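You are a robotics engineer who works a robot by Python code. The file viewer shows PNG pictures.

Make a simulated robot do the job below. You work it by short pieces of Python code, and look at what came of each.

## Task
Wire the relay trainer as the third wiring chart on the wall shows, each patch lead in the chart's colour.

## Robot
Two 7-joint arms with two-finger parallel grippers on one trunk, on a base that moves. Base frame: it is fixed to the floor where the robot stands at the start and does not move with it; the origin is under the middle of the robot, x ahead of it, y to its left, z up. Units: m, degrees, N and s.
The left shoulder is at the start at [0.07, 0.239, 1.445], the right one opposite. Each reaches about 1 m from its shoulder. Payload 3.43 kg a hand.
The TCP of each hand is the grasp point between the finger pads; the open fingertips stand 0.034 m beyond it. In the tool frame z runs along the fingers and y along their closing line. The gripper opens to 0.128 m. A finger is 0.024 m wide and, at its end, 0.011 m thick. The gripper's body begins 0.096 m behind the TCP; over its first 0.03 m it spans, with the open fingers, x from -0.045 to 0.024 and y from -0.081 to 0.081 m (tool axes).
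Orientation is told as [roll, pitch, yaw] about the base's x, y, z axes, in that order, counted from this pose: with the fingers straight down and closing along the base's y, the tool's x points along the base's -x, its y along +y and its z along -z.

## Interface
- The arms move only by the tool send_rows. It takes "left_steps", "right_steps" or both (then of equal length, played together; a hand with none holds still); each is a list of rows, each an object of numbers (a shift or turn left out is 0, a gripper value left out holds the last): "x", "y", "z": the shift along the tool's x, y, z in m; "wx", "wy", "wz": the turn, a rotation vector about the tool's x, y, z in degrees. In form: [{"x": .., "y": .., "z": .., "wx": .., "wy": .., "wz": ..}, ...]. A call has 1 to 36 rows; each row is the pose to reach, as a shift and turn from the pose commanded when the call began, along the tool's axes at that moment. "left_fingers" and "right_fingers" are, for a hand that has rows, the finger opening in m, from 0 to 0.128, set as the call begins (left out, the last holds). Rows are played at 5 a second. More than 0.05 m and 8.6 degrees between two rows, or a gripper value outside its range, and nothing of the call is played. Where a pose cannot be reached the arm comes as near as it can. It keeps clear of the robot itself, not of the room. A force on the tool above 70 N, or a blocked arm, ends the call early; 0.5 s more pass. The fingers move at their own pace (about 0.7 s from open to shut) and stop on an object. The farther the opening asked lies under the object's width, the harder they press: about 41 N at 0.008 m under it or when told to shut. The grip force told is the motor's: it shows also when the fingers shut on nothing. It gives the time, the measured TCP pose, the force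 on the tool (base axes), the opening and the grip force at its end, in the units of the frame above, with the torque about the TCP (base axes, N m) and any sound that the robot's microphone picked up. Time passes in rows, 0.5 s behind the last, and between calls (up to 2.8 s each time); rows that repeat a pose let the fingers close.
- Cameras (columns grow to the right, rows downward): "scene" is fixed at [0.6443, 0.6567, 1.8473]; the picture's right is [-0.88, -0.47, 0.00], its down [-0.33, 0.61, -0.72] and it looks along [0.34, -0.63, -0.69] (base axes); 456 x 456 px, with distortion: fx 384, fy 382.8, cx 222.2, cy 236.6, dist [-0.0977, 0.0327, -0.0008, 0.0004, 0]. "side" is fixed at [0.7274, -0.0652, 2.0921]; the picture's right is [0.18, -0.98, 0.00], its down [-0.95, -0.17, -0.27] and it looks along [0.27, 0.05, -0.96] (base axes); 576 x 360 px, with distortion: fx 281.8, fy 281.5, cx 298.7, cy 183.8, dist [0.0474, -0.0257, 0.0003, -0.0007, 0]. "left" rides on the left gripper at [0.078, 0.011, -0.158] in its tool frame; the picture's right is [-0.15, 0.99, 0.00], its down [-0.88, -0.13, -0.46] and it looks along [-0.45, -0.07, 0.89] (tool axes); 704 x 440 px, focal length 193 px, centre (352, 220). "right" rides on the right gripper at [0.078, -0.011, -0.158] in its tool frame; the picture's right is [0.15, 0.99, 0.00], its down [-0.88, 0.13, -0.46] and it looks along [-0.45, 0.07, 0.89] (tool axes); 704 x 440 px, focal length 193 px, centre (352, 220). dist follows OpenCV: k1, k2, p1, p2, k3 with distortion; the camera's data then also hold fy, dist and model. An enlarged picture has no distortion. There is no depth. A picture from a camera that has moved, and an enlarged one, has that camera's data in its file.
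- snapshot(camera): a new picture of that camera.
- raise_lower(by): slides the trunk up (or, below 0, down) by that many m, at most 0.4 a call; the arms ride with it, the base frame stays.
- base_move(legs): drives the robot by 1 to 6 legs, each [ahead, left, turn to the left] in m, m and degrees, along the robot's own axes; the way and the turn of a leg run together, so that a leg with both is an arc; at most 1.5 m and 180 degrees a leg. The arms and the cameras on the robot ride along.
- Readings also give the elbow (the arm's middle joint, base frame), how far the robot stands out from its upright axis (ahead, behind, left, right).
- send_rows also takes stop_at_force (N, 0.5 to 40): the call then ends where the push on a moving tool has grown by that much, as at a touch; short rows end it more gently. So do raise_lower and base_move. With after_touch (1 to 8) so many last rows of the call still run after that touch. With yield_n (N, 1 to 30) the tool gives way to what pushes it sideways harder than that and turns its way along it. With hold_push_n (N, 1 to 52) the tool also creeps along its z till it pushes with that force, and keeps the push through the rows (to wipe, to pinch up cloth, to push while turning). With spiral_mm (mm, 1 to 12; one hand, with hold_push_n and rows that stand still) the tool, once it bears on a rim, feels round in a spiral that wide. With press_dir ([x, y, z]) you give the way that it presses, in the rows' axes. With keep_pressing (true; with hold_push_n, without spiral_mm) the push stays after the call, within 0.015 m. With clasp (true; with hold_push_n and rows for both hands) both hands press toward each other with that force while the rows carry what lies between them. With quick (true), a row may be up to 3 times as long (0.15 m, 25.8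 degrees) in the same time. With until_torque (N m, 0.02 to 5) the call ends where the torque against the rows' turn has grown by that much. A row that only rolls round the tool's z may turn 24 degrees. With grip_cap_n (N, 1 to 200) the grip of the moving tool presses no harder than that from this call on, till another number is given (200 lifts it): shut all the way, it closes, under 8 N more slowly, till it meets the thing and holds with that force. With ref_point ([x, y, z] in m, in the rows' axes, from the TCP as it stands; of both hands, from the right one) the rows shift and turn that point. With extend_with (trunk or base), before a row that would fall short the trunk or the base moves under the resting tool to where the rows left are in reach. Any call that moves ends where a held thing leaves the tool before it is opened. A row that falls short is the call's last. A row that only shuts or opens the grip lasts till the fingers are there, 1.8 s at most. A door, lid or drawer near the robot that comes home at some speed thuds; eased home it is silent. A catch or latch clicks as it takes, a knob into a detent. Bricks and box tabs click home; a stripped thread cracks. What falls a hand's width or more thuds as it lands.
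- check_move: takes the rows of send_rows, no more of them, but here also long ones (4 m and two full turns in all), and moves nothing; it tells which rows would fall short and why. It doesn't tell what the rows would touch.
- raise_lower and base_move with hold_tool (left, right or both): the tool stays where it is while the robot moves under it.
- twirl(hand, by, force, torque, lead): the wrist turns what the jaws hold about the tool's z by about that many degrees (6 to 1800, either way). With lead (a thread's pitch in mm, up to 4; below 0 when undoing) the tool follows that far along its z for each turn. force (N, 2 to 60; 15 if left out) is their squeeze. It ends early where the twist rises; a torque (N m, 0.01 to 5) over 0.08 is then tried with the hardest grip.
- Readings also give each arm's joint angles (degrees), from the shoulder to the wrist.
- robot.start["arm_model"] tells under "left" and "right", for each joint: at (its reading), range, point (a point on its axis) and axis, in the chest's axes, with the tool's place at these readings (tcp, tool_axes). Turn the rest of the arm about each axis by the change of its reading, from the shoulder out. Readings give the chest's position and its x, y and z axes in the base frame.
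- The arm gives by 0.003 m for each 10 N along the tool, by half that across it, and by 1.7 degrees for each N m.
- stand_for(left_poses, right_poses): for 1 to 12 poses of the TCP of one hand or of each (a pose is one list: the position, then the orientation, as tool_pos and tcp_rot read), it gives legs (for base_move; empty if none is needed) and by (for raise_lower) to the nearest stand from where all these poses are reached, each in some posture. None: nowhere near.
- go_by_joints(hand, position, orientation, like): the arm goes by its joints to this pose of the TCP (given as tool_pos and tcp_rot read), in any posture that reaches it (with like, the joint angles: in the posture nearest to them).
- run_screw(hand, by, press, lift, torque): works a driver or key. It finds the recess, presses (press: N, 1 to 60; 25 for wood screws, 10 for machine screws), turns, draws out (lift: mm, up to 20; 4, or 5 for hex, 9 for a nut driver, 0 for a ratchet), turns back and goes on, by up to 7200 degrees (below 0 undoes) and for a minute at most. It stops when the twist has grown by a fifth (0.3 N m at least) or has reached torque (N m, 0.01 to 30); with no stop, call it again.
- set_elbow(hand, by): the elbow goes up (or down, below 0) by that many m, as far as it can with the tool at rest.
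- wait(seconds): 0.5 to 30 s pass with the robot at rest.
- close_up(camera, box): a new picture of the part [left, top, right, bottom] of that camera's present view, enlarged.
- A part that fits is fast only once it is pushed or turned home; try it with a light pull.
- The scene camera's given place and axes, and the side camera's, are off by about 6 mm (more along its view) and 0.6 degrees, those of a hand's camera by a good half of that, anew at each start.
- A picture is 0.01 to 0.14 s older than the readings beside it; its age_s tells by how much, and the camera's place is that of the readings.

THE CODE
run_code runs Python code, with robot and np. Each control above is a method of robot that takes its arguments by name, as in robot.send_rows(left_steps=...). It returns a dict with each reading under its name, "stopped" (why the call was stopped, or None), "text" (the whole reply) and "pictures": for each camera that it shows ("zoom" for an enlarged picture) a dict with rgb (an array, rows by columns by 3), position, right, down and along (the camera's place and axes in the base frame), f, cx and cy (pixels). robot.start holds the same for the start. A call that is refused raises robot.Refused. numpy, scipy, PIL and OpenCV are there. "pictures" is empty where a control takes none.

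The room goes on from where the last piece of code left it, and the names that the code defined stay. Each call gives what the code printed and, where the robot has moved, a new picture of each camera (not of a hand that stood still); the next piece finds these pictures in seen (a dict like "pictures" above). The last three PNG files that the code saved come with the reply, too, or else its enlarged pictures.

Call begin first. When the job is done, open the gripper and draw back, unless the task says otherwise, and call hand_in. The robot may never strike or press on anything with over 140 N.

Request:
begin()

```text
The code runs in /workdir/runs/start0.
time_s: 0.0
left_tool_pos: [0.531, 0.1806, 1.1077]
left_tcp_rot: [-0.1, 0.1, 0.0]
left_contact_force: [0.5, 0.1, -0.2]
left_wrist_torque: [0.02, -0.04, 0.05]
left_opening: 0.128
left_finger_force: 0.1
left_joint angles: [65.9, 39.8, -74.2, 115.7, 73.2, -97.6, 72.3]
left_elbow: [0.3916, 0.4896, 1.311]
right_tool_pos: [0.6727, -0.282, 1.062]
right_tcp_rot: [0.0, 0.1, 0.0]
right_contact_force: [-0.1, 0.3, -0.3]
right_wrist_torque: [0.01, 0.0, 0.0]
right_opening: 0.1282
right_finger_force: 0.1
right_joint angles: [45.0, 23.9, -28.5, 83.9, 40.2, -114.3, 25.3]
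right_elbow: [0.3742, -0.399, 1.1817]
trunk travel left (down, up): [-0.926, 0.014]
robot x, y, heading: [0.0011, -0.0025, 0.4]
stands out: [0.728, 0.299, 0.566, 0.482]
chest position: [0.007, -0.0004, 1.4442]
chest axes: [[1.0, 0.0, -0.0043], [0.0, 1.0, -0.0001], [0.0043, 0.0001, 1.0]]
at 0 s; pictures: scene, right, left, side
```

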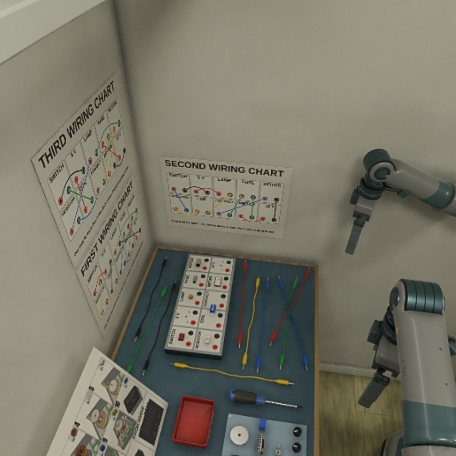

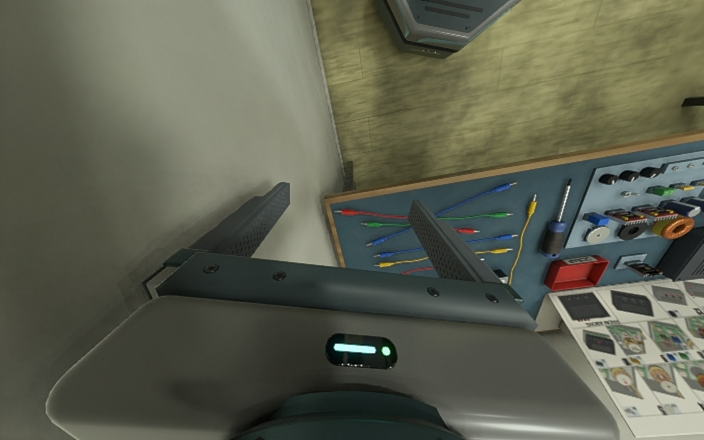

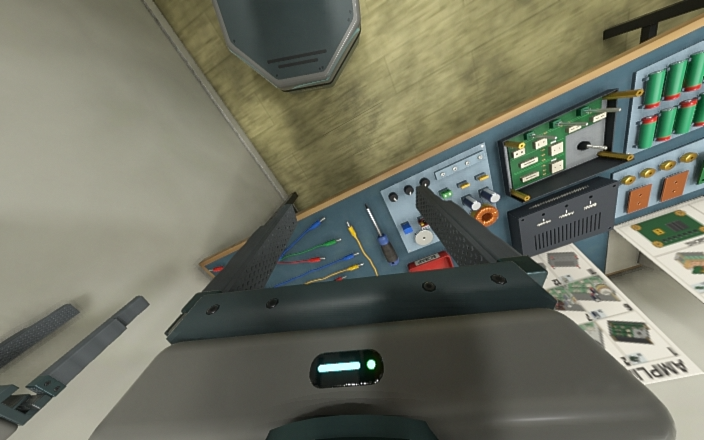

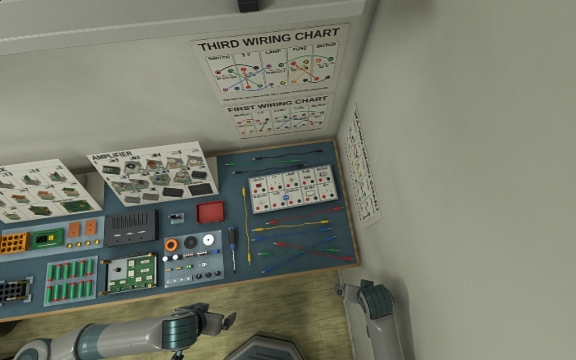

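```python
import json
print(robot.start.keys())
print({k:(v if k not in('pictures','text') else None) for k,v in robot.start.items()})
from PIL import Image
def save(p,name,scale=1):
    im=Image.fromarray(p['rgb'].astype(np.uint8))
    if scale!=1: im=im.resize((int(im.width*scale),int(im.height*scale)),Image.LANCZOS)
    im.save(name)
a=robot.close_up(camera='side',box=[185,15,365,115]); print(a['text']); save(a['pictures']['zoom'],'a.png')
b=robot.close_up(camera='side',box=[215,135,365,285]); save(b['pictures']['zoom'],'b.png')
c=robot.close_up(camera='scene',box=[20,70,160,260]); save(c['pictures']['zoom'],'c.png')
print({k:v for k,v in a['pictures']['zoom'].items() if k!='rgb'}, a['pictures']['zoom']['rgb'].shape)
```

```text
dict_keys(['stopped', 'text', 'time_s', 'left_tool_pos', 'left_tcp_rot', 'left_contact_force', 'left_wrist_torque', 'left_opening', 'left_finger_force', 'left_joint angles', 'left_elbow', 'right_tool_pos', 'right_tcp_rot', 'right_contact_force', 'right_wrist_torque', 'right_opening', 'right_finger_force', 'right_joint angles', 'right_elbow', 'trunk travel left (down, up)', 'robot x, y, heading', 'stands out', 'chest position', 'chest axes', 'pictures', 'arm_model'])
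{'stopped': None, 'text': None, 'time_s': 0.0, 'left_tool_pos': [0.531, 0.1806, 1.1077], 'left_tcp_rot': [-0.1, 0.1, 0.0], 'left_contact_force': [0.5, 0.1, -0.2], 'left_wrist_torque': [0.02, -0.04, 0.05], 'left_opening': 0.128, 'left_finger_force': 0.1, 'left_joint angles': [65.9, 39.8, -74.2, 115.7, 73.2, -97.6, 72.3], 'left_elbow': [0.3916, 0.4896, 1.311], 'right_tool_pos': [0.6727, -0.282, 1.062], 'right_tcp_rot': [0.0, 0.1, 0.0], 'right_contact_force': [-0.1, 0.3, -0.3], 'right_wrist_torque': [0.01, 0.0, 0.0], 'right_opening': 0.1282, 'right_finger_force': 0.1, 'right_joint angles': [45.0, 23.9, -28.5, 83.9, 40.2, -114.3, 25.3], 'right_elbow': [0.3742, -0.399, 1.1817], 'trunk travel left (down, up)': [-0.926, 0.014], 'robot x, y, heading': [0.0011, -0.0025, 0.4], 'stands out': [0.728, 0.299, 0.566, 0.482], 'chest position': [0.007, -0.0004, 1.4442], 'chest axes': [[1.0, 0.0, -0.0043], [0.0, 1.0, -0.0001], [0.0043, 0.0001, 1.0]], 'pictures': None, 'arm_model': {'left': {'at': [65.91, 39.76, -74.22, 115.7, 73.18, -97.61, 72.25], 'range': [[-66.0, 170.0], [-23.0, 147.0], [-147.0, 147.0], [2.0, 144.0], [-164.0, 164.0], [-115.0, 115.0], [-172.0, 172.0]], 'point': [[0.0638, 0.1632, 0.0007], [0.0638, 0.2394, 0.0007], [0.1541, 0.3215, -0.0393], [0.387, 0.4892, -0.1324], [0.4496, 0.3959, -0.1271], [0.5186, 0.1798, -0.0962], [0.519, 0.1798, -0.1512]], 'axis': [[0.0, -1.0, -0.0001], [0.4042, -0.0001, 0.9147], [-0.7032, -0.6396, 0.3107], [-0.2299, -0.209, -0.9505], [-0.3014, 0.9439, -0.1347], [-0.9523, -0.3051, -0.007], [-0.0074, 0.0, 1.0]], 'slides': [False, False, False, False, False, False, False], 'tcp': [0.5204, 0.1798, -0.3322], 'tool_axes': [[-1.0, -0.0003, -0.0074], [-0.0003, 1.0, 0.0], [0.0074, 0.0, -1.0]]}, 'right': {'at': [44.99, 23.85, -28.46, 83.88, 40.15, -114.26,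 25.33], 'range': [[-66.0, 170.0], [-23.0, 147.0], [-147.0, 147.0], [2.0, 144.0], [-164.0, 164.0], [-115.0, 115.0], [-172.0, 172.0]], 'point': [[0.0638, -0.1634, 0.0006], [0.0638, -0.2395, 0.0006], [0.1472, -0.2915, -0.0821], [0.3666, -0.3985, -0.2593], [0.4735, -0.3711, -0.237], [0.6614, -0.2818, -0.1416], [0.6618, -0.2818, -0.1966]], 'axis': [[0.0, -1.0, -0.0001], [-0.7042, 0.0, -0.71], [0.6494, -0.4043, -0.6441], [0.0832, -0.8041, 0.5887], [0.8208, 0.3903, 0.4171], [0.428, -0.9038, 0.0034], [0.0076, -0.0002, -1.0]], 'slides': [False, False, False, False, False, False, False], 'tcp': [0.6632, -0.2818, -0.3776], 'tool_axes': [[-1.0, -0.0002, -0.0076], [-0.0002, 1.0, -0.0002], [0.0076, -0.0002, -1.0]]}}}
3.22 times; it has an f, cx and cy of its own
{'position': array([ 0.7274, -0.0652,  2.0921]), 'right': array([ 0.1777, -0.9841,  0.    ]), 'down': array([-0.9471, -0.171 , -0.2715]), 'along': array([ 0.2672,  0.0483, -0.9624]), 'f': 908.5, 'cx': 363.0, 'cy': 558.0, 'age_s': 0.087} (358, 576, 3)
at 0 s; pictures: a.png, b.png, c.png
```

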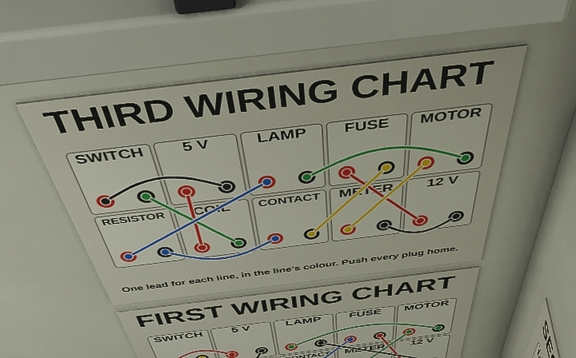

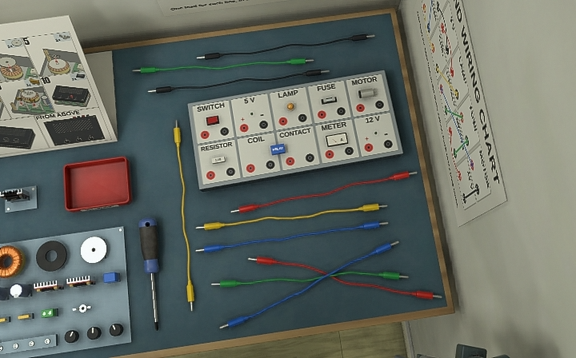

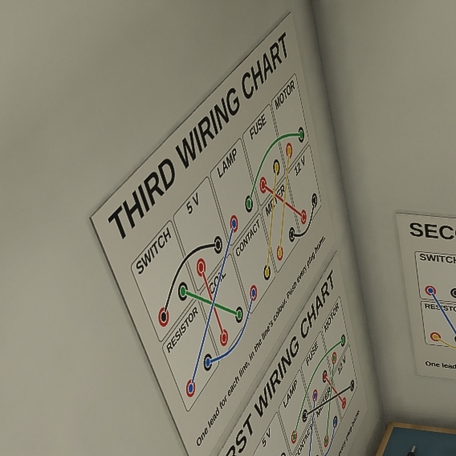

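```python
a=robot.close_up(camera='side',box=[205,45,280,105]); save(a['pictures']['zoom'],'a.png',1.5)
b=robot.close_up(camera='side',box=[265,35,345,95]); save(b['pictures']['zoom'],'b.png',1.5)
c=robot.close_up(camera='side',box=[245,158,345,220]); save(c['pictures']['zoom'],'c.png',2)
```

```text
at 0 s; pictures: a.png, b.png, c.png
```

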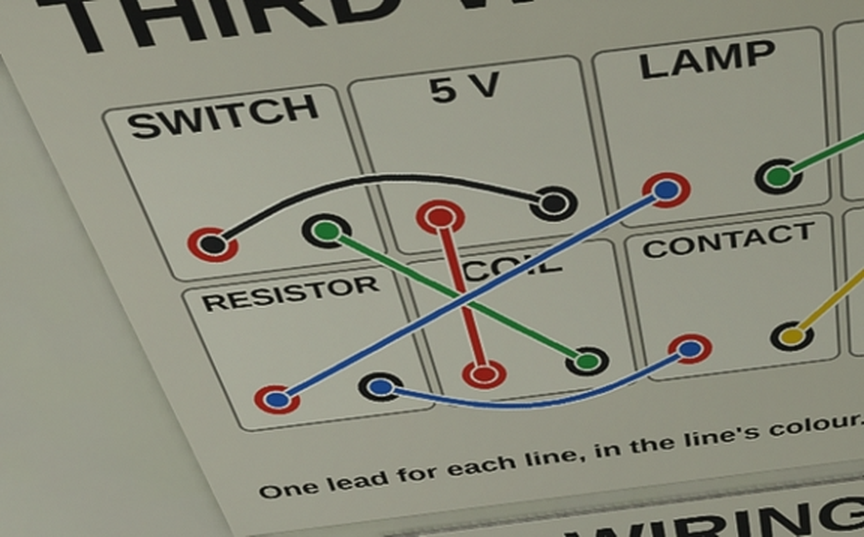

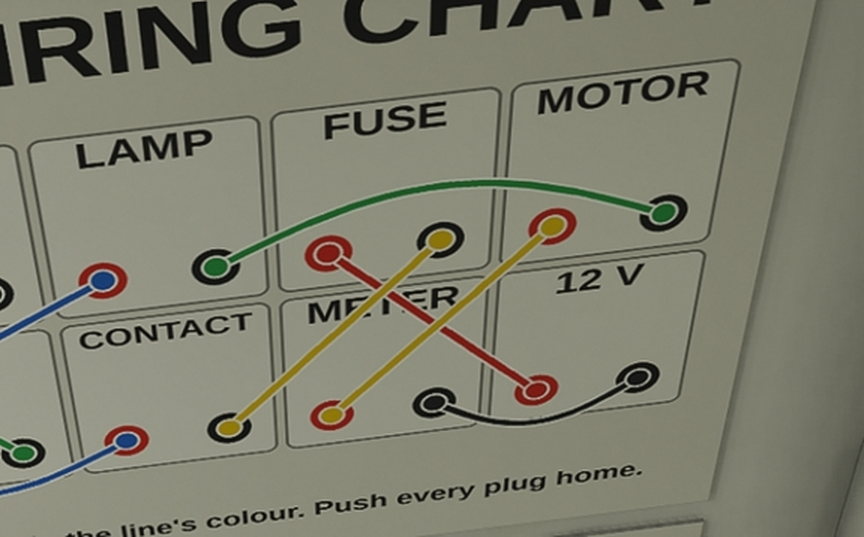

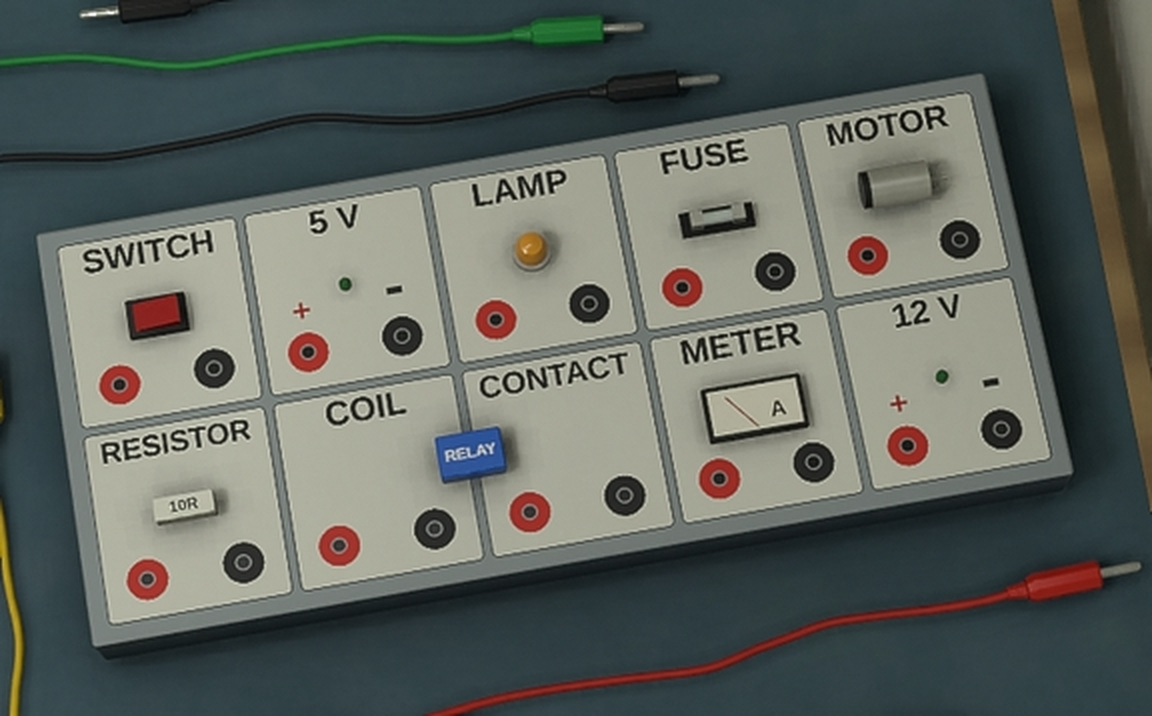

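```python
import cv2
from scipy.spatial.transform import Rotation as Rot
from PIL import ImageDraw
np.set_printoptions(precision=4,suppress=True,linewidth=150)
def ray(p,u,v):
    if 'dist' in p and p['dist'] is not None:
        K=np.array([[p['f'],0,p['cx']],[0,p.get('fy',p['f']),p['cy']],[0,0,1.]])
        x,y=cv2.undistortPoints(np.array([[[u,v]]],float),K,np.array(p['dist'],float))[0,0]
    else:
        x,y=(u-p['cx'])/p['f'],(v-p['cy'])/p['f']
    d=np.array(p['along'])+x*np.array(p['right'])+y*np.array(p['down'])
    return np.array(p['position'],float),d/np.linalg.norm(d)
def proj(p,X):
    d=np.array(X,float)-np.array(p['position'])
    z=d@np.array(p['along']); x=d@np.array(p['right'])/z; y=d@np.array(p['down'])/z
    if 'dist' in p and p['dist'] is not None:
        k1,k2,p1,p2,k3=p['dist']; r2=x*x+y*y; c=1+k1*r2+k2*r2*r2+k3*r2**3
        x,y=x*c+2*p1*x*y+p2*(r2+2*x*x), y*c+p1*(r2+2*y*y)+2*p2*x*y
    return np.array([p['cx']+p['f']*x,p['cy']+p.get('fy',p['f'])*y])
def onz(p,u,v,z):
    o,d=ray(p,u,v); return o+d*(z-o[2])/d[2]
def tri(rs):
    A=np.zeros((3,3));b=np.zeros(3)
    for o,d in rs:
        M=np.eye(3)-np.outer(d,d);A+=M;b+=M@o
    X=np.linalg.solve(A,b)
    return X,[float(np.linalg.norm(np.cross(X-o,d))) for o,d in rs]
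def zoom(cam,box):
    return robot.close_up(camera=cam,box=[float(x) for x in box])['pictures']['zoom']
S0=robot.start['pictures']
for k in S0: print(k,{a:b for a,b in S0[k].items() if a!='rgb'})
sideB=c['pictures']['zoom']
scB=zoom('scene',[150,245,270,365]); save(scB,'a.png',2)
print({a:b for a,b in scB.items() if a!='rgb'},scB['rgb'].shape)
print({a:b for a,b in sideB.items() if a!='rgb'},sideB['rgb'].shape)
save(S0['side'],'b.png',2); save(S0['scene'],'c.png',2)
```

```text
scene {'position': array([0.6443, 0.6567, 1.8473]), 'right': array([-0.8818, -0.4716,  0.    ]), 'down': array([-0.3277,  0.6128, -0.7191]), 'along': array([ 0.3391, -0.6341, -0.6949]), 'f': 384.0, 'cx': 222.2, 'cy': 236.6, 'fy': 382.8, 'dist': array([-0.0977,  0.0327, -0.0008,  0.0004,  0.    ]), 'model': 'radial', 'age_s': 0.086}
right {'position': array([ 0.5938, -0.2924,  1.2203]), 'right': array([-0.1457,  0.9893,  0.0006]), 'down': array([0.8804, 0.1293, 0.4563]), 'along': array([ 0.4513,  0.067 , -0.8899]), 'f': 193.3, 'cx': 352.0, 'cy': 220.0, 'age_s': 0.08}
left {'position': array([0.4535, 0.1905, 1.2649]), 'right': array([0.1457, 0.9894, 0.0001]), 'down': array([ 0.8812, -0.1299,  0.4544]), 'along': array([ 0.4496, -0.066 , -0.8908]), 'f': 193.3, 'cx': 352.0, 'cy': 220.0, 'age_s': 0.079}
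side {'position': array([ 0.7274, -0.0652,  2.0921]), 'right': array([ 0.1777, -0.9841,  0.    ]), 'down': array([-0.9471, -0.171 , -0.2715]), 'along': array([ 0.2672,  0.0483, -0.9624]), 'f': 281.8, 'cx': 298.7, 'cy': 183.8, 'fy': 281.5, 'dist': array([ 0.0474, -0.0257,  0.0003, -0.0007,  0.    ]), 'model': 'radial', 'age_s': 0.087}
{'position': array([0.6443, 0.6567, 1.8473]), 'right': array([-0.8818, -0.4716,  0.    ]), 'down': array([-0.3277,  0.6128, -0.7191]), 'along': array([ 0.3391, -0.6341, -0.6949]), 'f': 1431.5, 'cx': 274.2, 'cy': -31.6, 'age_s': 0.086} (456, 456, 3)
{'position': array([ 0.7274, -0.0652,  2.0921]), 'right': array([ 0.1777, -0.9841,  0.    ]), 'down': array([-0.9471, -0.171 , -0.2715]), 'along': array([ 0.2672,  0.0483, -0.9624]), 'f': 1625.1, 'cx': 309.1, 'cy': 149.2, 'age_s': 0.087} (358, 576, 3)
at 0 s; pictures: a.png, b.png, c.png
```

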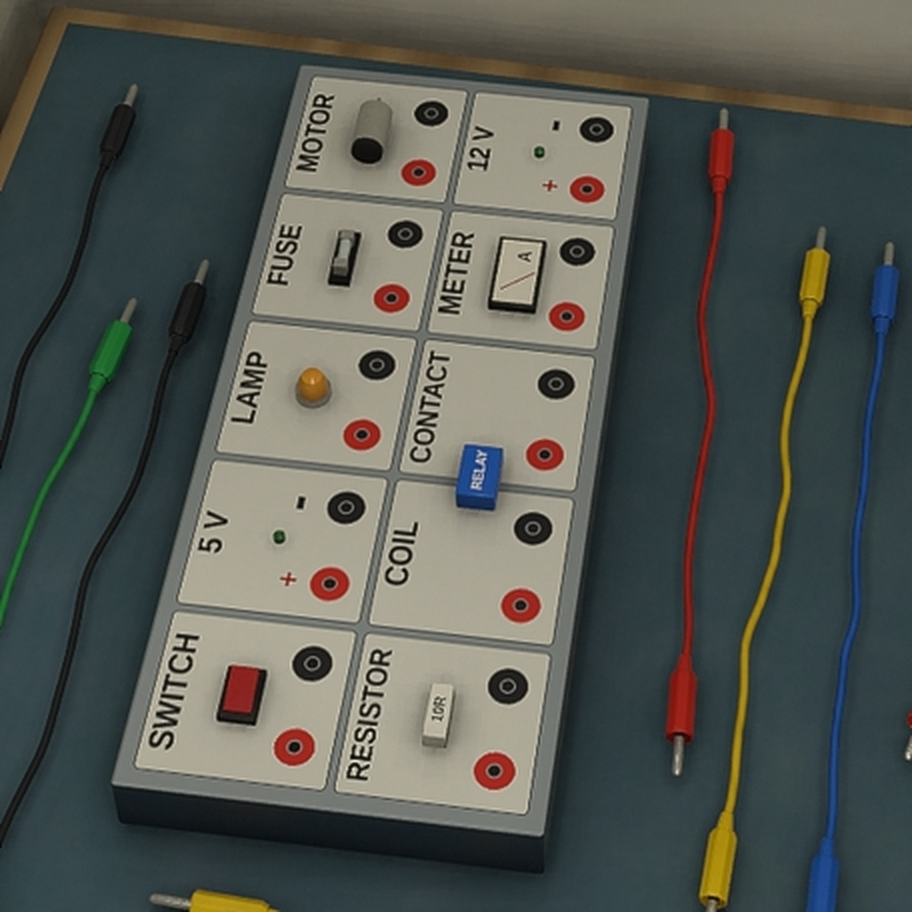

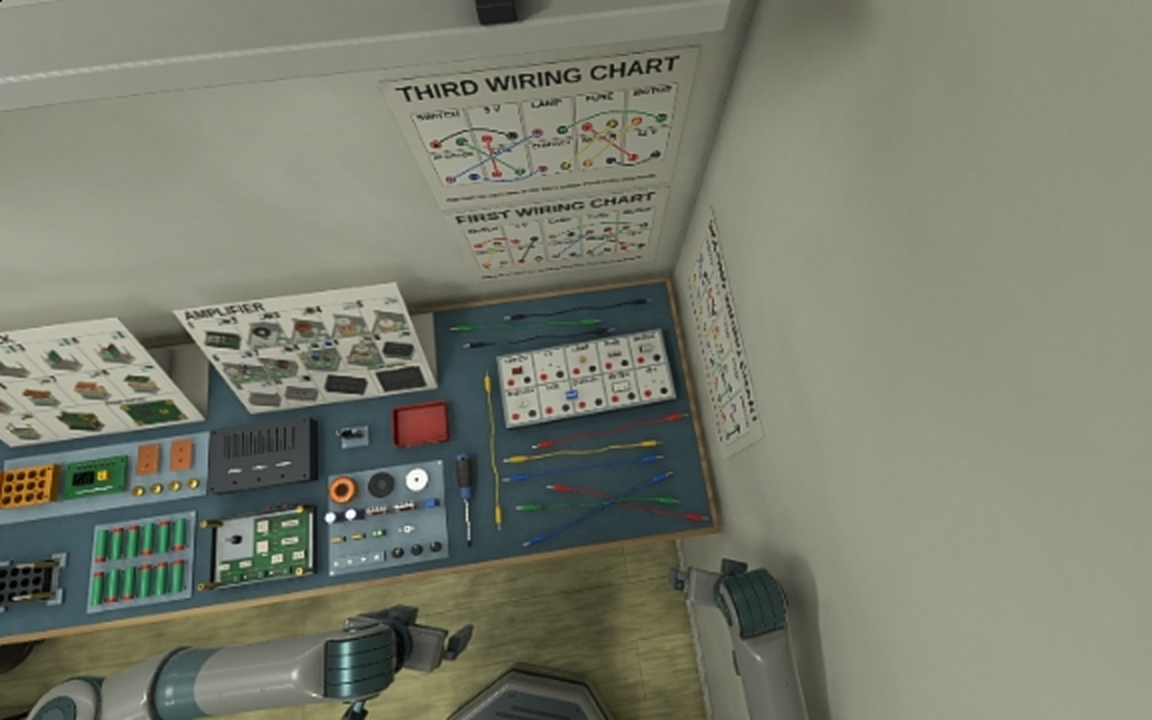

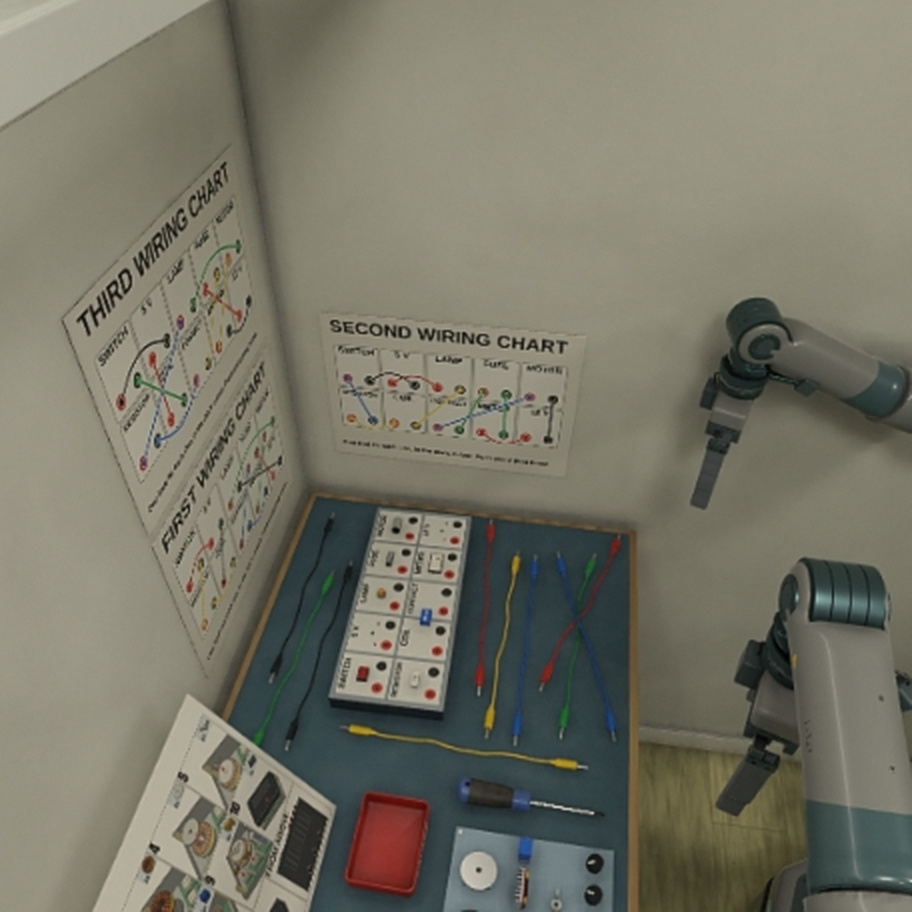

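```python
sideT=[(119,384),(214,368),(308,352),(402,335),(496,319),(589,303),(682,287),(774,271),(867,255),(959,239)]
sideBo=[(147,579),(243,562),(339,545),(434,528),(529,512),(624,495),(719,478),(813,462),(907,445),(1001,429)]
scT=[(294,747),(312,663),(329,583),(346,507),(361,435),(376,365),(391,298),(405,234),(418,173),(431,113)]
scBo=[(494,771),(507,686),(520,605),(533,528),(544,455),(556,384),(566,316),(577,251),(586,189),(596,129)]
SK0={}
for nm,A,B in (('T',sideT,scT),('B',sideBo,scBo)):
    for i in range(10):
        X,e=tri([ray(sideB,A[i][0]/2,A[i][1]/2),ray(scB,B[i][0]/2,B[i][1]/2)])
        SK0[nm+str(i)]=X; print(nm,i,X,np.round(e,4))
def t2(a,b): 
    X,e=tri([ray(S0['side'],a[0]/2,a[1]/2),ray(S0['scene'],b[0]/2,b[1]/2)]); return X,np.round(e,4)
print('back right corner',t2((671,277),(314,492)))
print('front right corner',t2((720,530),(637,530)))
print('red pin',t2((688,414),(490,520)))
print('yellow far',t2((487,370),(342,729)),'near',t2((499,530),(588,767)))
print('chart2 TL',t2((712,205),(319,311)),'TR',t2((764,438),(586,335)))
print('chart2 BR',t2((729,456),(566,477)))
print('chart3 TL',t2((379,82),(62,316)),'TR',t2((700,45),(231,146)))
print('amp card TR',t2((396,283),(189,695)),'BR',t2((438,388),(337,808)))
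```

```text
T 0 [1.0067 0.187  0.8399] [0.0017 0.0017]
T 1 [1.0201 0.1514 0.8393] [0.0018 0.0018]
T 2 [1.0335 0.1159 0.8391] [0.002 0.002]
T 3 [1.047  0.0804 0.8386] [0.0018 0.0018]
T 4 [1.0607 0.0449 0.8371] [0.002 0.002]
T 5 [1.0741 0.0095 0.837 ] [0.0022 0.0022]
T 6 [ 1.0873 -0.0261  0.8369] [0.0022 0.0022]
T 7 [ 1.1005 -0.0614  0.8368] [0.0022 0.0022]
T 8 [ 1.1143 -0.0972  0.8357] [0.0023 0.0023]
T 9 [ 1.1275 -0.1326  0.8362] [0.0024 0.0024]
B 0 [0.9323 0.1591 0.8398] [0.002 0.002]
B 1 [0.9457 0.1236 0.8395] [0.0022 0.0022]
B 2 [0.9592 0.0881 0.839 ] [0.0022 0.0022]
B 3 [0.9724 0.0527 0.8388] [0.0021 0.0021]
B 4 [0.9858 0.0173 0.8377] [0.0024 0.0024]
B 5 [ 0.9991 -0.0184  0.8377] [0.0023 0.0023]
B 6 [ 1.0129 -0.054   0.8371] [0.0025 0.0025]
B 7 [ 1.0259 -0.0895  0.8371] [0.0025 0.0025]
B 8 [ 1.0397 -0.1251  0.8363] [0.0027 0.0027]
B 9 [ 1.0529 -0.1608  0.8361] [0.0028 0.0028]
back right corner (array([ 1.3539, -0.1391,  0.7943]), array([0.0013, 0.0013]))
front right corner (array([ 0.7711, -0.3298,  0.8034]), array([0.0016, 0.0016]))
red pin (array([ 1.0169, -0.2266,  0.8026]), array([0.0043, 0.0043]))
yellow far (array([1.0308, 0.2545, 0.8068]), array([0.0013, 0.0013])) near (array([0.687 , 0.1439, 0.8148]), array([0.003, 0.003]))
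chart2 TL (array([ 1.3094, -0.1682,  1.1973]), array([0.0002, 0.0002])) TR (array([ 0.9113, -0.3004,  1.1986]), array([0.0031, 0.0031]))
chart2 BR (array([ 0.918 , -0.3145,  0.8862]), array([0.0019, 0.0019]))
chart3 TL (array([1.2202, 0.308 , 1.4847]), array([0.0013, 0.0013])) TR (array([ 1.359 , -0.0899,  1.4784]), array([0.0015, 0.0015]))
amp card TR (array([1.1108, 0.4048, 1.067 ]), array([0.0009, 0.0009])) BR (array([0.9698, 0.3569, 0.8075]), array([0.0006, 0.0006]))
at 0 s; pictures: none, as the robot has not moved
```

```python
AM=robot.start['arm_model']
def fk(hand,q):
    m=AM[hand]; R=np.eye(3); t=np.zeros(3); pts=[];axs=[]
    for i in range(7):
        p=np.array(m['point'][i]); ax=np.array(m['axis'][i]); ax=ax/np.linalg.norm(ax)
        pts.append(R@p+t); axs.append(R@ax)
        Ri=Rot.from_rotvec(ax*np.radians(q[i]-m['at'][i])).as_matrix()
        t=t+R@(p-Ri@p); R=R@Ri
    return R@np.array(m['tcp'])+t, R@np.array(m['tool_axes']).T, np.array(pts), np.array(axs)
for h in ('left','right'):
    p,R,pts,axs=fk(h,[0,0,0,0,0,0,0]); print(h,p,'\n',R,'\n',pts,'\n',axs)
TH=np.radians(19.0)
RW=Rot.from_euler('z',TH).as_matrix()   # bench -> base
def toW(X): return RW.T@np.array(X,float)
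def toB(X): return RW@np.array(X,float)
# plugs in the bench frame, from the enlarged side view
sv=zoom('side',[215,135,365,285]); save(sv,'a.png',2)
for nm,(u,v) in dict(blk1R=(378,35),blk1L=(196,58),grn1R=(342,59),grn1L=(132,71),blk2R=(330,71),blk2L=(148,92),red1R=(417,173),red1L=(231,211),yelR=(388,206),yelL=(196,228),blu1R=(389,224),blu1L=(196,251),blu2R=(399,241),blu2L=(220,328),grn2R=(409,276),grn2L=(211,285),red2R=(442,297),red2L=(248,258),yel2F=(176,120),yel2N=(192,311)).items():
    print(nm,toW(onz(sv,u,v,0.806)))
z=zoom('scene',[330,200,400,270]); save(z,'b.png',1.5)
z=zoom('side',[315,200,355,225]); save(z,'c.png',1.5)
```

```text
left [ 0.0682  0.2394 -1.0003] 
 [[-1.     -0.0001  0.0042]
 [-0.0001  1.      0.0001]
 [-0.0042  0.0001 -1.    ]] 
 [[ 0.0638  0.1632  0.0007]
 [ 0.0638  0.2394  0.0007]
 [ 0.0643  0.2394 -0.1277]
 [ 0.0982  0.2395 -0.4275]
 [ 0.0661  0.2394 -0.5353]
 [ 0.0671  0.2394 -0.7643]
 [ 0.0673  0.2394 -0.8193]] 
 [[ 0.     -1.     -0.0001]
 [ 1.     -0.      0.0044]
 [-0.0043 -0.      1.    ]
 [ 0.     -1.     -0.    ]
 [-0.0043 -0.0001  1.    ]
 [ 0.     -1.     -0.0001]
 [-0.0042 -0.0001  1.    ]]
right [ 0.068  -0.2395 -1.0003] 
 [[-1.     -0.      0.0043]
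 [-0.      1.     -0.    ]
 [-0.0043 -0.     -1.    ]] 
 [[ 0.0638 -0.1634  0.0006]
 [ 0.0638 -0.2395  0.0006]
 [ 0.0644 -0.2396 -0.1278]
 [ 0.0983 -0.2395 -0.4276]
 [ 0.0661 -0.2395 -0.5355]
 [ 0.067  -0.2396 -0.7643]
 [ 0.0672 -0.2395 -0.8193]] 
 [[ 0.     -1.     -0.0001]
 [-1.     -0.0001 -0.0043]
 [ 0.0043  0.0001 -1.    ]
 [ 0.0001 -1.     -0.    ]
 [ 0.0043  0.     -1.    ]
 [ 0.     -1.     -0.    ]
 [ 0.0043 -0.     -1.    ]]
blk1R [ 1.1757 -0.5209  0.806 ]
blk1L [ 1.1826 -0.1471  0.806 ]
grn1R [ 1.1353 -0.4394  0.806 ]
grn1L [ 1.1745 -0.0166  0.806 ]
blk2R [ 1.1136 -0.4112  0.806 ]
blk2L [ 1.1252 -0.0445  0.806 ]
red1R [ 0.8819 -0.5438  0.806 ]
red1L [ 0.8637 -0.1796  0.806 ]
yelR [ 0.8276 -0.4766  0.806 ]
yelL [ 0.8419 -0.1103  0.806 ]
blu1R [ 0.7937 -0.4722  0.806 ]
blu1L [ 0.7993 -0.1057  0.806 ]
blu2R [ 0.7596 -0.4849  0.806 ]
blu2L [ 0.6556 -0.1339  0.806 ]
grn2R [ 0.6937 -0.4912  0.806 ]
grn2L [ 0.7336 -0.1264  0.806 ]
red2R [ 0.6475 -0.544   0.806 ]
red2L [ 0.7717 -0.2003  0.806 ]
yel2F [ 1.0588 -0.094   0.806 ]
yel2N [ 0.693  -0.0868  0.806 ]
at 0 s; pictures: a.png, b.png, c.png
```

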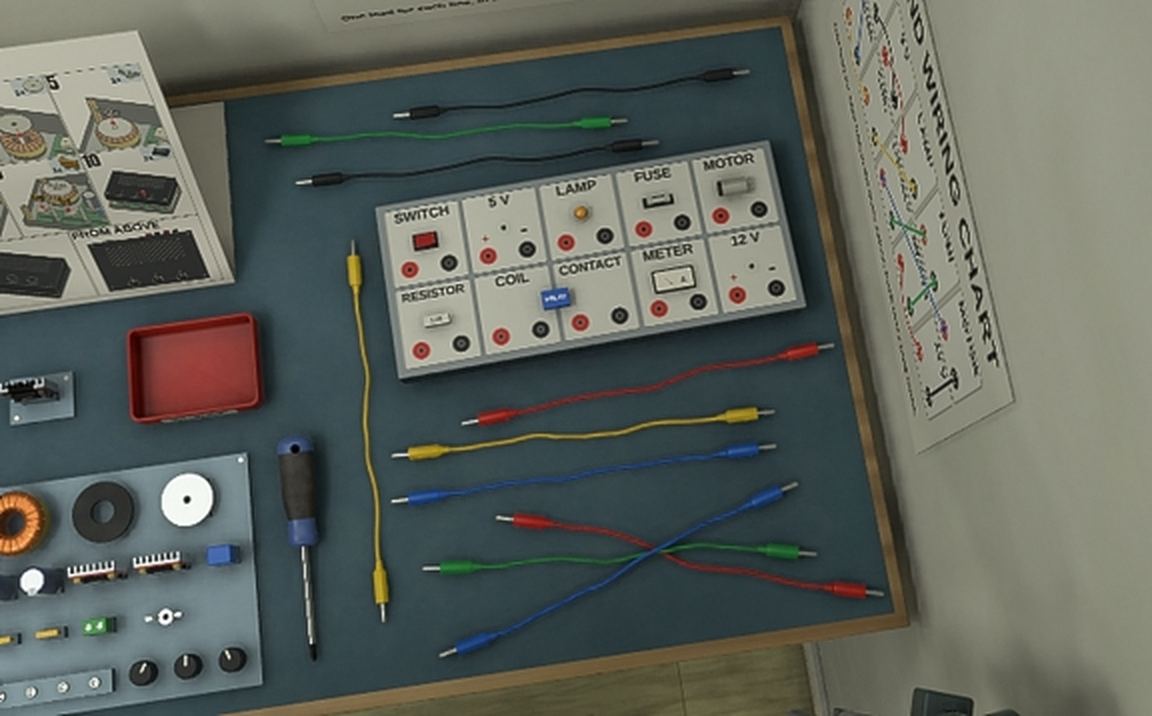

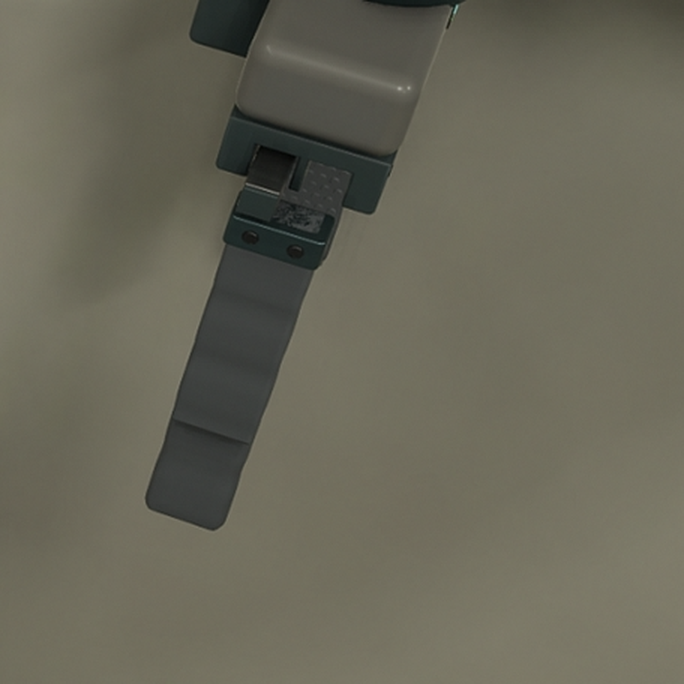

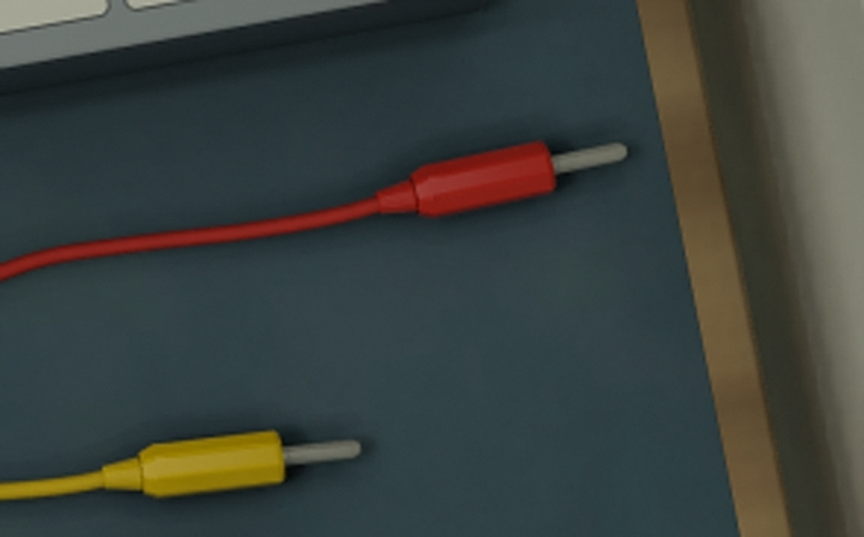

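```python
from scipy.optimize import least_squares
Zv=np.array([0,0,1.])
def toolR(az,tilt,cam_up=True):
    # bench frame; fingers point toward azimuth az (deg), tilt from straight down; camera on upper (leading) or lower (trailing) side
    u=np.array([np.cos(np.radians(az)),np.sin(np.radians(az)),0]); s,c=np.sin(np.radians(tilt)),np.cos(np.radians(tilt))
    z=u*s-Zv*c; x=(u*c+Zv*s)*(1 if cam_up else -1)
    return np.column_stack([x,np.cross(z,x),z])
def fkq(hand,q): return fk(hand,q)
def ik(hand,p,R,q0,it=60,wnull=0.0,qn=None):
    lim=np.array(AM[hand]['range']); q=np.array(q0,float)
    for k in range(it):
        P,Rr,pts,axs=fk(hand,q)
        e=np.r_[p-P,0.3*Rot.from_matrix(R@Rr.T).as_rotvec()]
        if np.linalg.norm(e)<3e-4: return q,True
        J=np.vstack([np.cross(axs,P-pts).T,0.3*axs.T])
        w=np.ones(7)
        for _ in range(2):
            Jw=J*w
            dq=np.degrees(w*(Jw.T@np.linalg.solve(Jw@Jw.T+1e-4*np.eye(6),e)))
            hit=((q>=lim[:,1]-3.01)&(dq>0))|((q<=lim[:,0]+3.01)&(dq<0))
            if not hit.any(): break
            w[hit]=0
        m=np.abs(dq).max()
        if m>20: dq*=20/m
        q=np.clip(q+dq,lim[:,0]+3,lim[:,1]-3)
    return q,False
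rng=np.random.default_rng(0)
def ik_many(hand,p,R,n=6):
    lim=np.array(AM[hand]['range']); out=[]
    for k in range(n):
        q0=np.array([45,30,-40,80,40,-70,0])+rng.normal(size=7)*np.array([20,20,40,20,70,40,90]); q0=np.clip(q0,lim[:,0]+5,lim[:,1]-5)
        q,ok=ik(hand,p,R,q0,40)
        if ok: out.append(q)
    return out
def chestT(a,b,hd,zc): return np.array([a,b,zc]),Rot.from_euler('z',hd,degrees=True).as_matrix()
def tipPose(pt,R): return np.array(pt)-R@np.array([0,0,0.03]),R
tests={'insT0':tipPose([1.013,-0.151,0.865],toolR(0,40,False)),'insT9':tipPose([1.023,-0.493,0.865],toolR(-15,40,False)),'insB0':tipPose([0.934,-0.153,0.865],toolR(0,40,False)),'insB9':tipPose([0.944,-0.495,0.865],toolR(-15,40,False)),
 'pickR':tipPose([0.88,-0.50,0.806],toolR(-90,50)),'pickRn':tipPose([0.69,-0.45,0.806],toolR(-90,50)),'pickL':tipPose([0.84,-0.15,0.806],toolR(90,50)),'pickLn':tipPose([0.67,-0.17,0.806],toolR(105,50)),
 'pickBackR':tipPose([1.13,-0.40,0.806],toolR(-90,50)),'pickBackL':tipPose([1.13,-0.08,0.806],toolR(90,50)),'pickNear':tipPose([0.72,-0.3,0.806],toolR(180,45)),'pickDiagL':tipPose([0.78,-0.2,0.806],toolR(135,45)),'pickDiagR':tipPose([0.78,-0.45,0.806],toolR(-135,45)),'farV':tipPose([1.18,-0.3,0.806],toolR(0,15,False))}
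import time; t0=time.time()
for hand,st in (('left',(0.3,-0.15,-20,1.35)),('left',(0.38,-0.15,-20,1.35)),('right',(0.3,0.0,0,1.35)),('right',(0.38,0.0,0,1.35)),('right',(0.38,0.0,0,1.25))):
    c0,Rc=chestT(*st); res={}
    for k,(p,R) in tests.items():
        res[k]=len(ik_many(hand,Rc.T@(p-c0),Rc.T@R))
    print(hand,st,res,time.time()-t0)
```

```text
left (0.3, -0.15, -20, 1.35) {'insT0': 6, 'insT9': 5, 'insB0': 6, 'insB9': 4, 'pickR': 6, 'pickRn': 4, 'pickL': 2, 'pickLn': 6, 'pickBackR': 0, 'pickBackL': 0, 'pickNear': 6, 'pickDiagL': 5, 'pickDiagR': 4, 'farV': 0} 0.7583885192871094
left (0.38, -0.15, -20, 1.35) {'insT0': 4, 'insT9': 4, 'insB0': 6, 'insB9': 6, 'pickR': 6, 'pickRn': 6, 'pickL': 5, 'pickLn': 3, 'pickBackR': 6, 'pickBackL': 0, 'pickNear': 6, 'pickDiagL': 4, 'pickDiagR': 5, 'farV': 6} 1.347909927368164
right (0.3, 0.0, 0, 1.35) {'insT0': 6, 'insT9': 6, 'insB0': 4, 'insB9': 6, 'pickR': 6, 'pickRn': 5, 'pickL': 5, 'pickLn': 5, 'pickBackR': 0, 'pickBackL': 0, 'pickNear': 4, 'pickDiagL': 6, 'pickDiagR': 6, 'farV': 0} 2.1060492992401123
right (0.38, 0.0, 0, 1.35) {'insT0': 5, 'insT9': 5, 'insB0': 6, 'insB9': 3, 'pickR': 6, 'pickRn': 5, 'pickL': 6, 'pickLn': 6, 'pickBackR': 0, 'pickBackL': 0, 'pickNear': 5, 'pickDiagL': 6, 'pickDiagR': 6, 'farV': 6} 2.7128746509552
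right (0.38, 0.0, 0, 1.25) {'insT0': 4, 'insT9': 6, 'insB0': 6, 'insB9': 5, 'pickR': 5, 'pickRn': 3, 'pickL': 4, 'pickLn': 6, 'pickBackR': 6, 'pickBackL': 5, 'pickNear': 4, 'pickDiagL': 6, 'pickDiagR': 6, 'farV': 6} 3.307236433029175
at 0 s; pictures: none, as the robot has not moved
```

```python
R0=np.diag([-1.,1,-1])
ST={'r':robot.start}
def upd(r):
    if 'left_tool_pos' in r: ST['r']=r
    return r
def rpy2R(rpy): return Rot.from_euler('xyz',rpy,degrees=True).as_matrix()@R0
def R2rpy(R): return Rot.from_matrix(R@R0.T).as_euler('xyz',degrees=True)
def poseB(hand='left',r=None):
    r=r or ST['r']; return np.array(r[hand+'_tool_pos'],float),rpy2R(r[hand+'_tcp_rot'])
def poseW(hand='left',r=None):
    p,R=poseB(hand,r); return RW.T@p,RW.T@R
def mkrows(p0,Rr0,wps,step=0.03,astep=7.0,hold=0):
    rows=[]; pa,Ra=p0,Rr0
    for wp in wps:
        pb,Rb=np.array(wp[0],float),wp[1]
        st=wp[2] if len(wp)>2 else step
        rv=Rot.from_matrix(Ra.T@Rb).as_rotvec()
        n=int(max(1,np.ceil(np.linalg.norm(pb-pa)/st),np.ceil(np.degrees(np.linalg.norm(rv))/astep)))
        for k in range(1,n+1):
            rows.append((pa+(pb-pa)*k/n,Ra@Rot.from_rotvec(rv*k/n).as_matrix()))
        pa,Ra=pb,Rb
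    rows+= [rows[-1]]*hold
    return rows
def rel(p0,Rr0,rows):
    out=[]
    for p,R in rows:
        d=Rr0.T@(p-p0); w=np.degrees(Rot.from_matrix(Rr0.T@R).as_rotvec())
        out.append(dict(x=float(d[0]),y=float(d[1]),z=float(d[2]),wx=float(w[0]),wy=float(w[1]),wz=float(w[2])))
    return out
def show(hand='left',r=None):
    r=r or ST['r']; p,R=poseW(hand,r)
    print(hand,'t',r['time_s'],'W',p,'z',R[:,2].round(3),'F',toW(r[hand+'_contact_force']).round(1),'open',r[hand+'_opening'],r[hand+'_finger_force'],'q',r[hand+'_joint angles'],'elb',toW(r[hand+'_elbow']).round(3),'stop:',r['stopped'])
r=upd(robot.base_move(legs=[[0,0,25]])); print(r['text'])
def chest(r=None):
    r=r or ST['r']; return np.array(r['chest position']),np.array(r['chest axes']).T
c0,Rc=chest()
qt=[-45,8,0,115,0,-70,0]
p,R,pts,_=fk('right',qt); print(p,pts)
pt,Rt=c0+Rc@p,Rc@R
p0,Rr0=poseB('right')
print(robot.check_move(right_steps=rel(p0,Rr0,mkrows(p0,Rr0,[(pt,Rt)],0.1)))['text'])
```

```text
time_s: 1.9
left_tool_pos: [0.4028, 0.3891, 1.1083]
left_tcp_rot: [0.0, 0.1, 25.3]
left_contact_force: [1.1, -0.3, 0.7]
left_wrist_torque: [0.04, 0.0, 0.01]
left_opening: 0.128
left_finger_force: 0.0
left_joint angles: [65.9, 39.8, -74.2, 115.6, 73.3, -97.6, 72.2]
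left_elbow: [0.1464, 0.6092, 1.3111]
right_tool_pos: [0.7298, 0.0332, 1.061]
right_tcp_rot: [0.1, 0.0, 25.3]
right_contact_force: [0.0, -0.3, -1.1]
right_wrist_torque: [0.0, -0.01, 0.0]
right_opening: 0.1282
right_finger_force: 0.2
right_joint angles: [45.0, 23.8, -28.5, 83.8, 40.1, -114.3, 25.4]
right_elbow: [0.5084, -0.2039, 1.1821]
trunk travel left (down, up): [-0.925, 0.015]
robot x, y, heading: [0.002, 0.0002, 25.3]
stands out: [0.728, 0.299, 0.565, 0.482]
chest position: [0.0054, 0.0017, 1.4454]
chest axes: [[0.9042, 0.4271, -0.0044], [-0.4271, 0.9042, 0.0006], [0.0042, 0.0013, 1.0]]
[ 0.0955 -0.3066 -0.7038] [[ 0.0638 -0.1634  0.0006]
 [ 0.0638 -0.2395  0.0006]
 [-0.0257 -0.2574 -0.0897]
 [-0.2116 -0.2991 -0.3236]
 [-0.1214 -0.2969 -0.3909]
 [ 0.0933 -0.2835 -0.469 ]
 [ 0.0938 -0.2889 -0.5237]]
every row is in reach
at 2 s; pictures: scene, right, left, side
```

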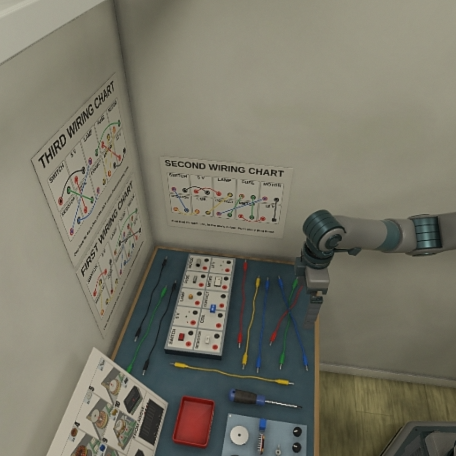

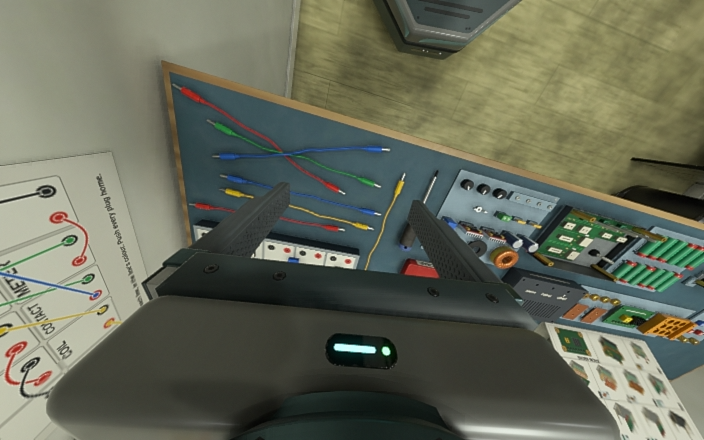

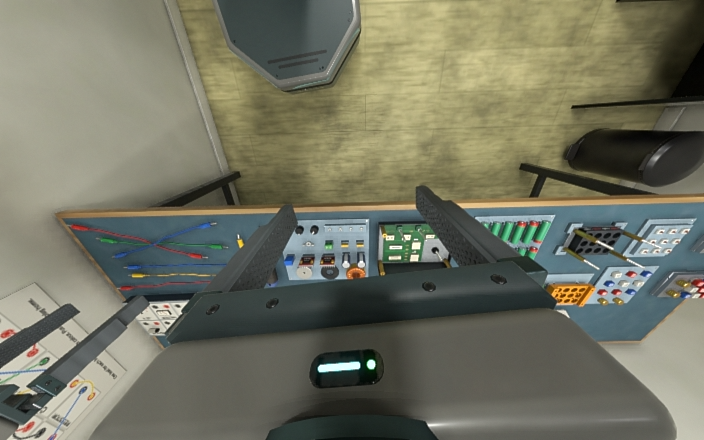

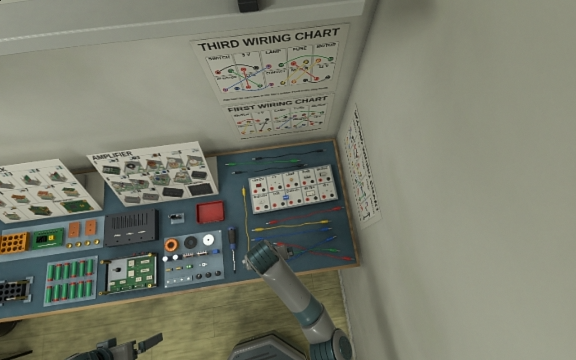

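```python
def move(wps,hand='left',step=0.03,astep=7.0,hold=0,fingers=None,check=True,quiet=False,**kw):
    # wps: poses in the bench frame
    p0,Rr0=poseW(hand)
    rows=mkrows(p0,Rr0,wps,step,astep,hold)
    r=None
    while rows:
        part,rows=rows[:36],rows[36:]
        p0,Rr0=poseW(hand)
        st=rel(p0,Rr0,part)
        if check:
            c=robot.check_move(**{hand+'_steps':st})['text']
            if 'every row is in reach' not in c:
                print('CHECK:',c); raise RuntimeError('out of reach')
        a={hand+'_steps':st}; a.update(kw)
        if fingers is not None: a[hand+'_fingers']=fingers
        r=upd(robot.send_rows(**a))
        if r['stopped']: print('STOPPED',r['stopped']); break
    if not quiet: show(hand)
    return r
def chestW():
    c0,Rc=chest(); return RW.T@c0,RW.T@Rc
c0,Rc=chestW()
Rdown=Rc@R0
r=move([(c0+Rc@np.array([0.42,-0.28,-0.40]),Rdown),(c0+Rc@np.array([0.33,-0.29,-0.55]),Rdown)],hand='right',fingers=0.02)
```

```text
STOPPED stopped in row 9 (right hand): the arm was blocked (forearm on something outside); the commanded pose is now the measured one
right t 3.9 W [ 0.5133 -0.2234  1.0498] z [ 0.004 -0.001 -1.   ] F [-0.6 -0.2 -0.1] open 0.0199 0.1 q [41.2, 49.2, -52.5, 121.2, 62.4, -102.1, 58.7] elb [ 0.34  -0.515  1.231] stop: stopped in row 9 (right hand): the arm was blocked (forearm on something outside); the commanded pose is now the measured one
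at 4 s; pictures: scene, right, side
```

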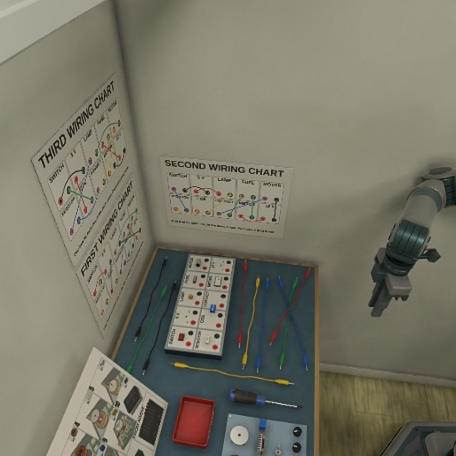

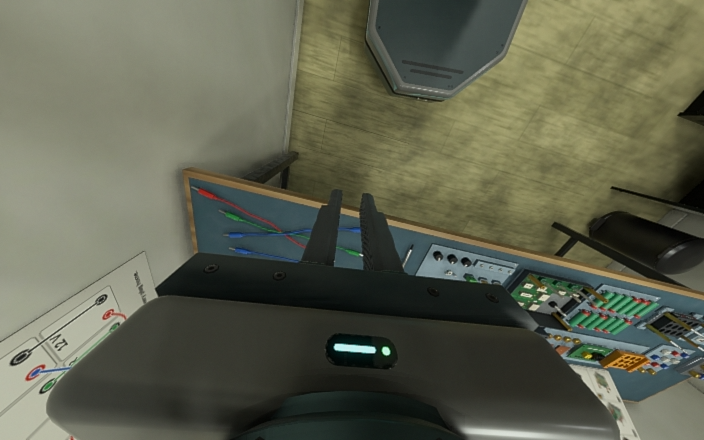

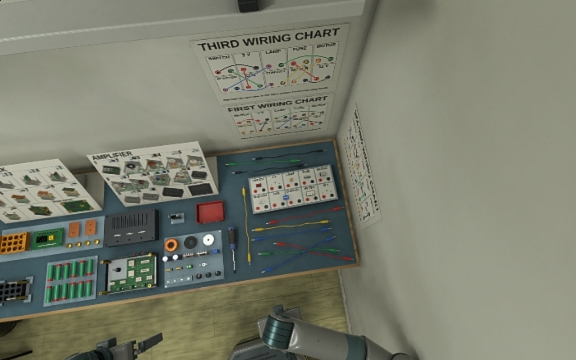

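```python
r=upd(robot.base_move(legs=[[0,0.30,0]])); print(r['text'])
print(toW(r['right_elbow']),toW(r['left_elbow']))
```

```text
time_s: 6.1
left_tool_pos: [0.2827, 0.6478, 1.108]
left_tcp_rot: [0.2, 0.1, 24.8]
left_contact_force: [-0.5, -0.3, 0.1]
left_wrist_torque: [0.02, 0.0, 0.01]
left_opening: 0.128
left_finger_force: 0.0
left_joint angles: [66.1, 39.7, -74.1, 115.5, 73.4, -97.7, 72.1]
left_elbow: [0.0279, 0.8703, 1.3093]
right_tool_pos: [0.4341, 0.2132, 1.0493]
right_tcp_rot: [0.1, -0.2, 24.8]
right_contact_force: [0.1, -0.4, 0.2]
right_wrist_torque: [-0.01, 0.02, 0.01]
right_opening: 0.0199
right_finger_force: 0.0
right_joint angles: [41.2, 49.2, -52.5, 121.2, 62.4, -102.1, 58.7]
right_elbow: [0.3622, -0.1114, 1.2309]
trunk travel left (down, up): [-0.924, 0.016]
robot x, y, heading: [-0.1266, 0.2624, 24.7]
stands out: [0.58, 0.299, 0.562, 0.633]
chest position: [-0.1164, 0.2631, 1.4445]
chest axes: [[0.9076, 0.4197, -0.0037], [-0.4197, 0.9076, 0.003], [0.0047, -0.0012, 1.0]]
stops so far: 1
[ 0.3062 -0.2233  1.2309] [0.3097 0.8138 1.3093]
at 6 s; pictures: scene, right, left, side
```

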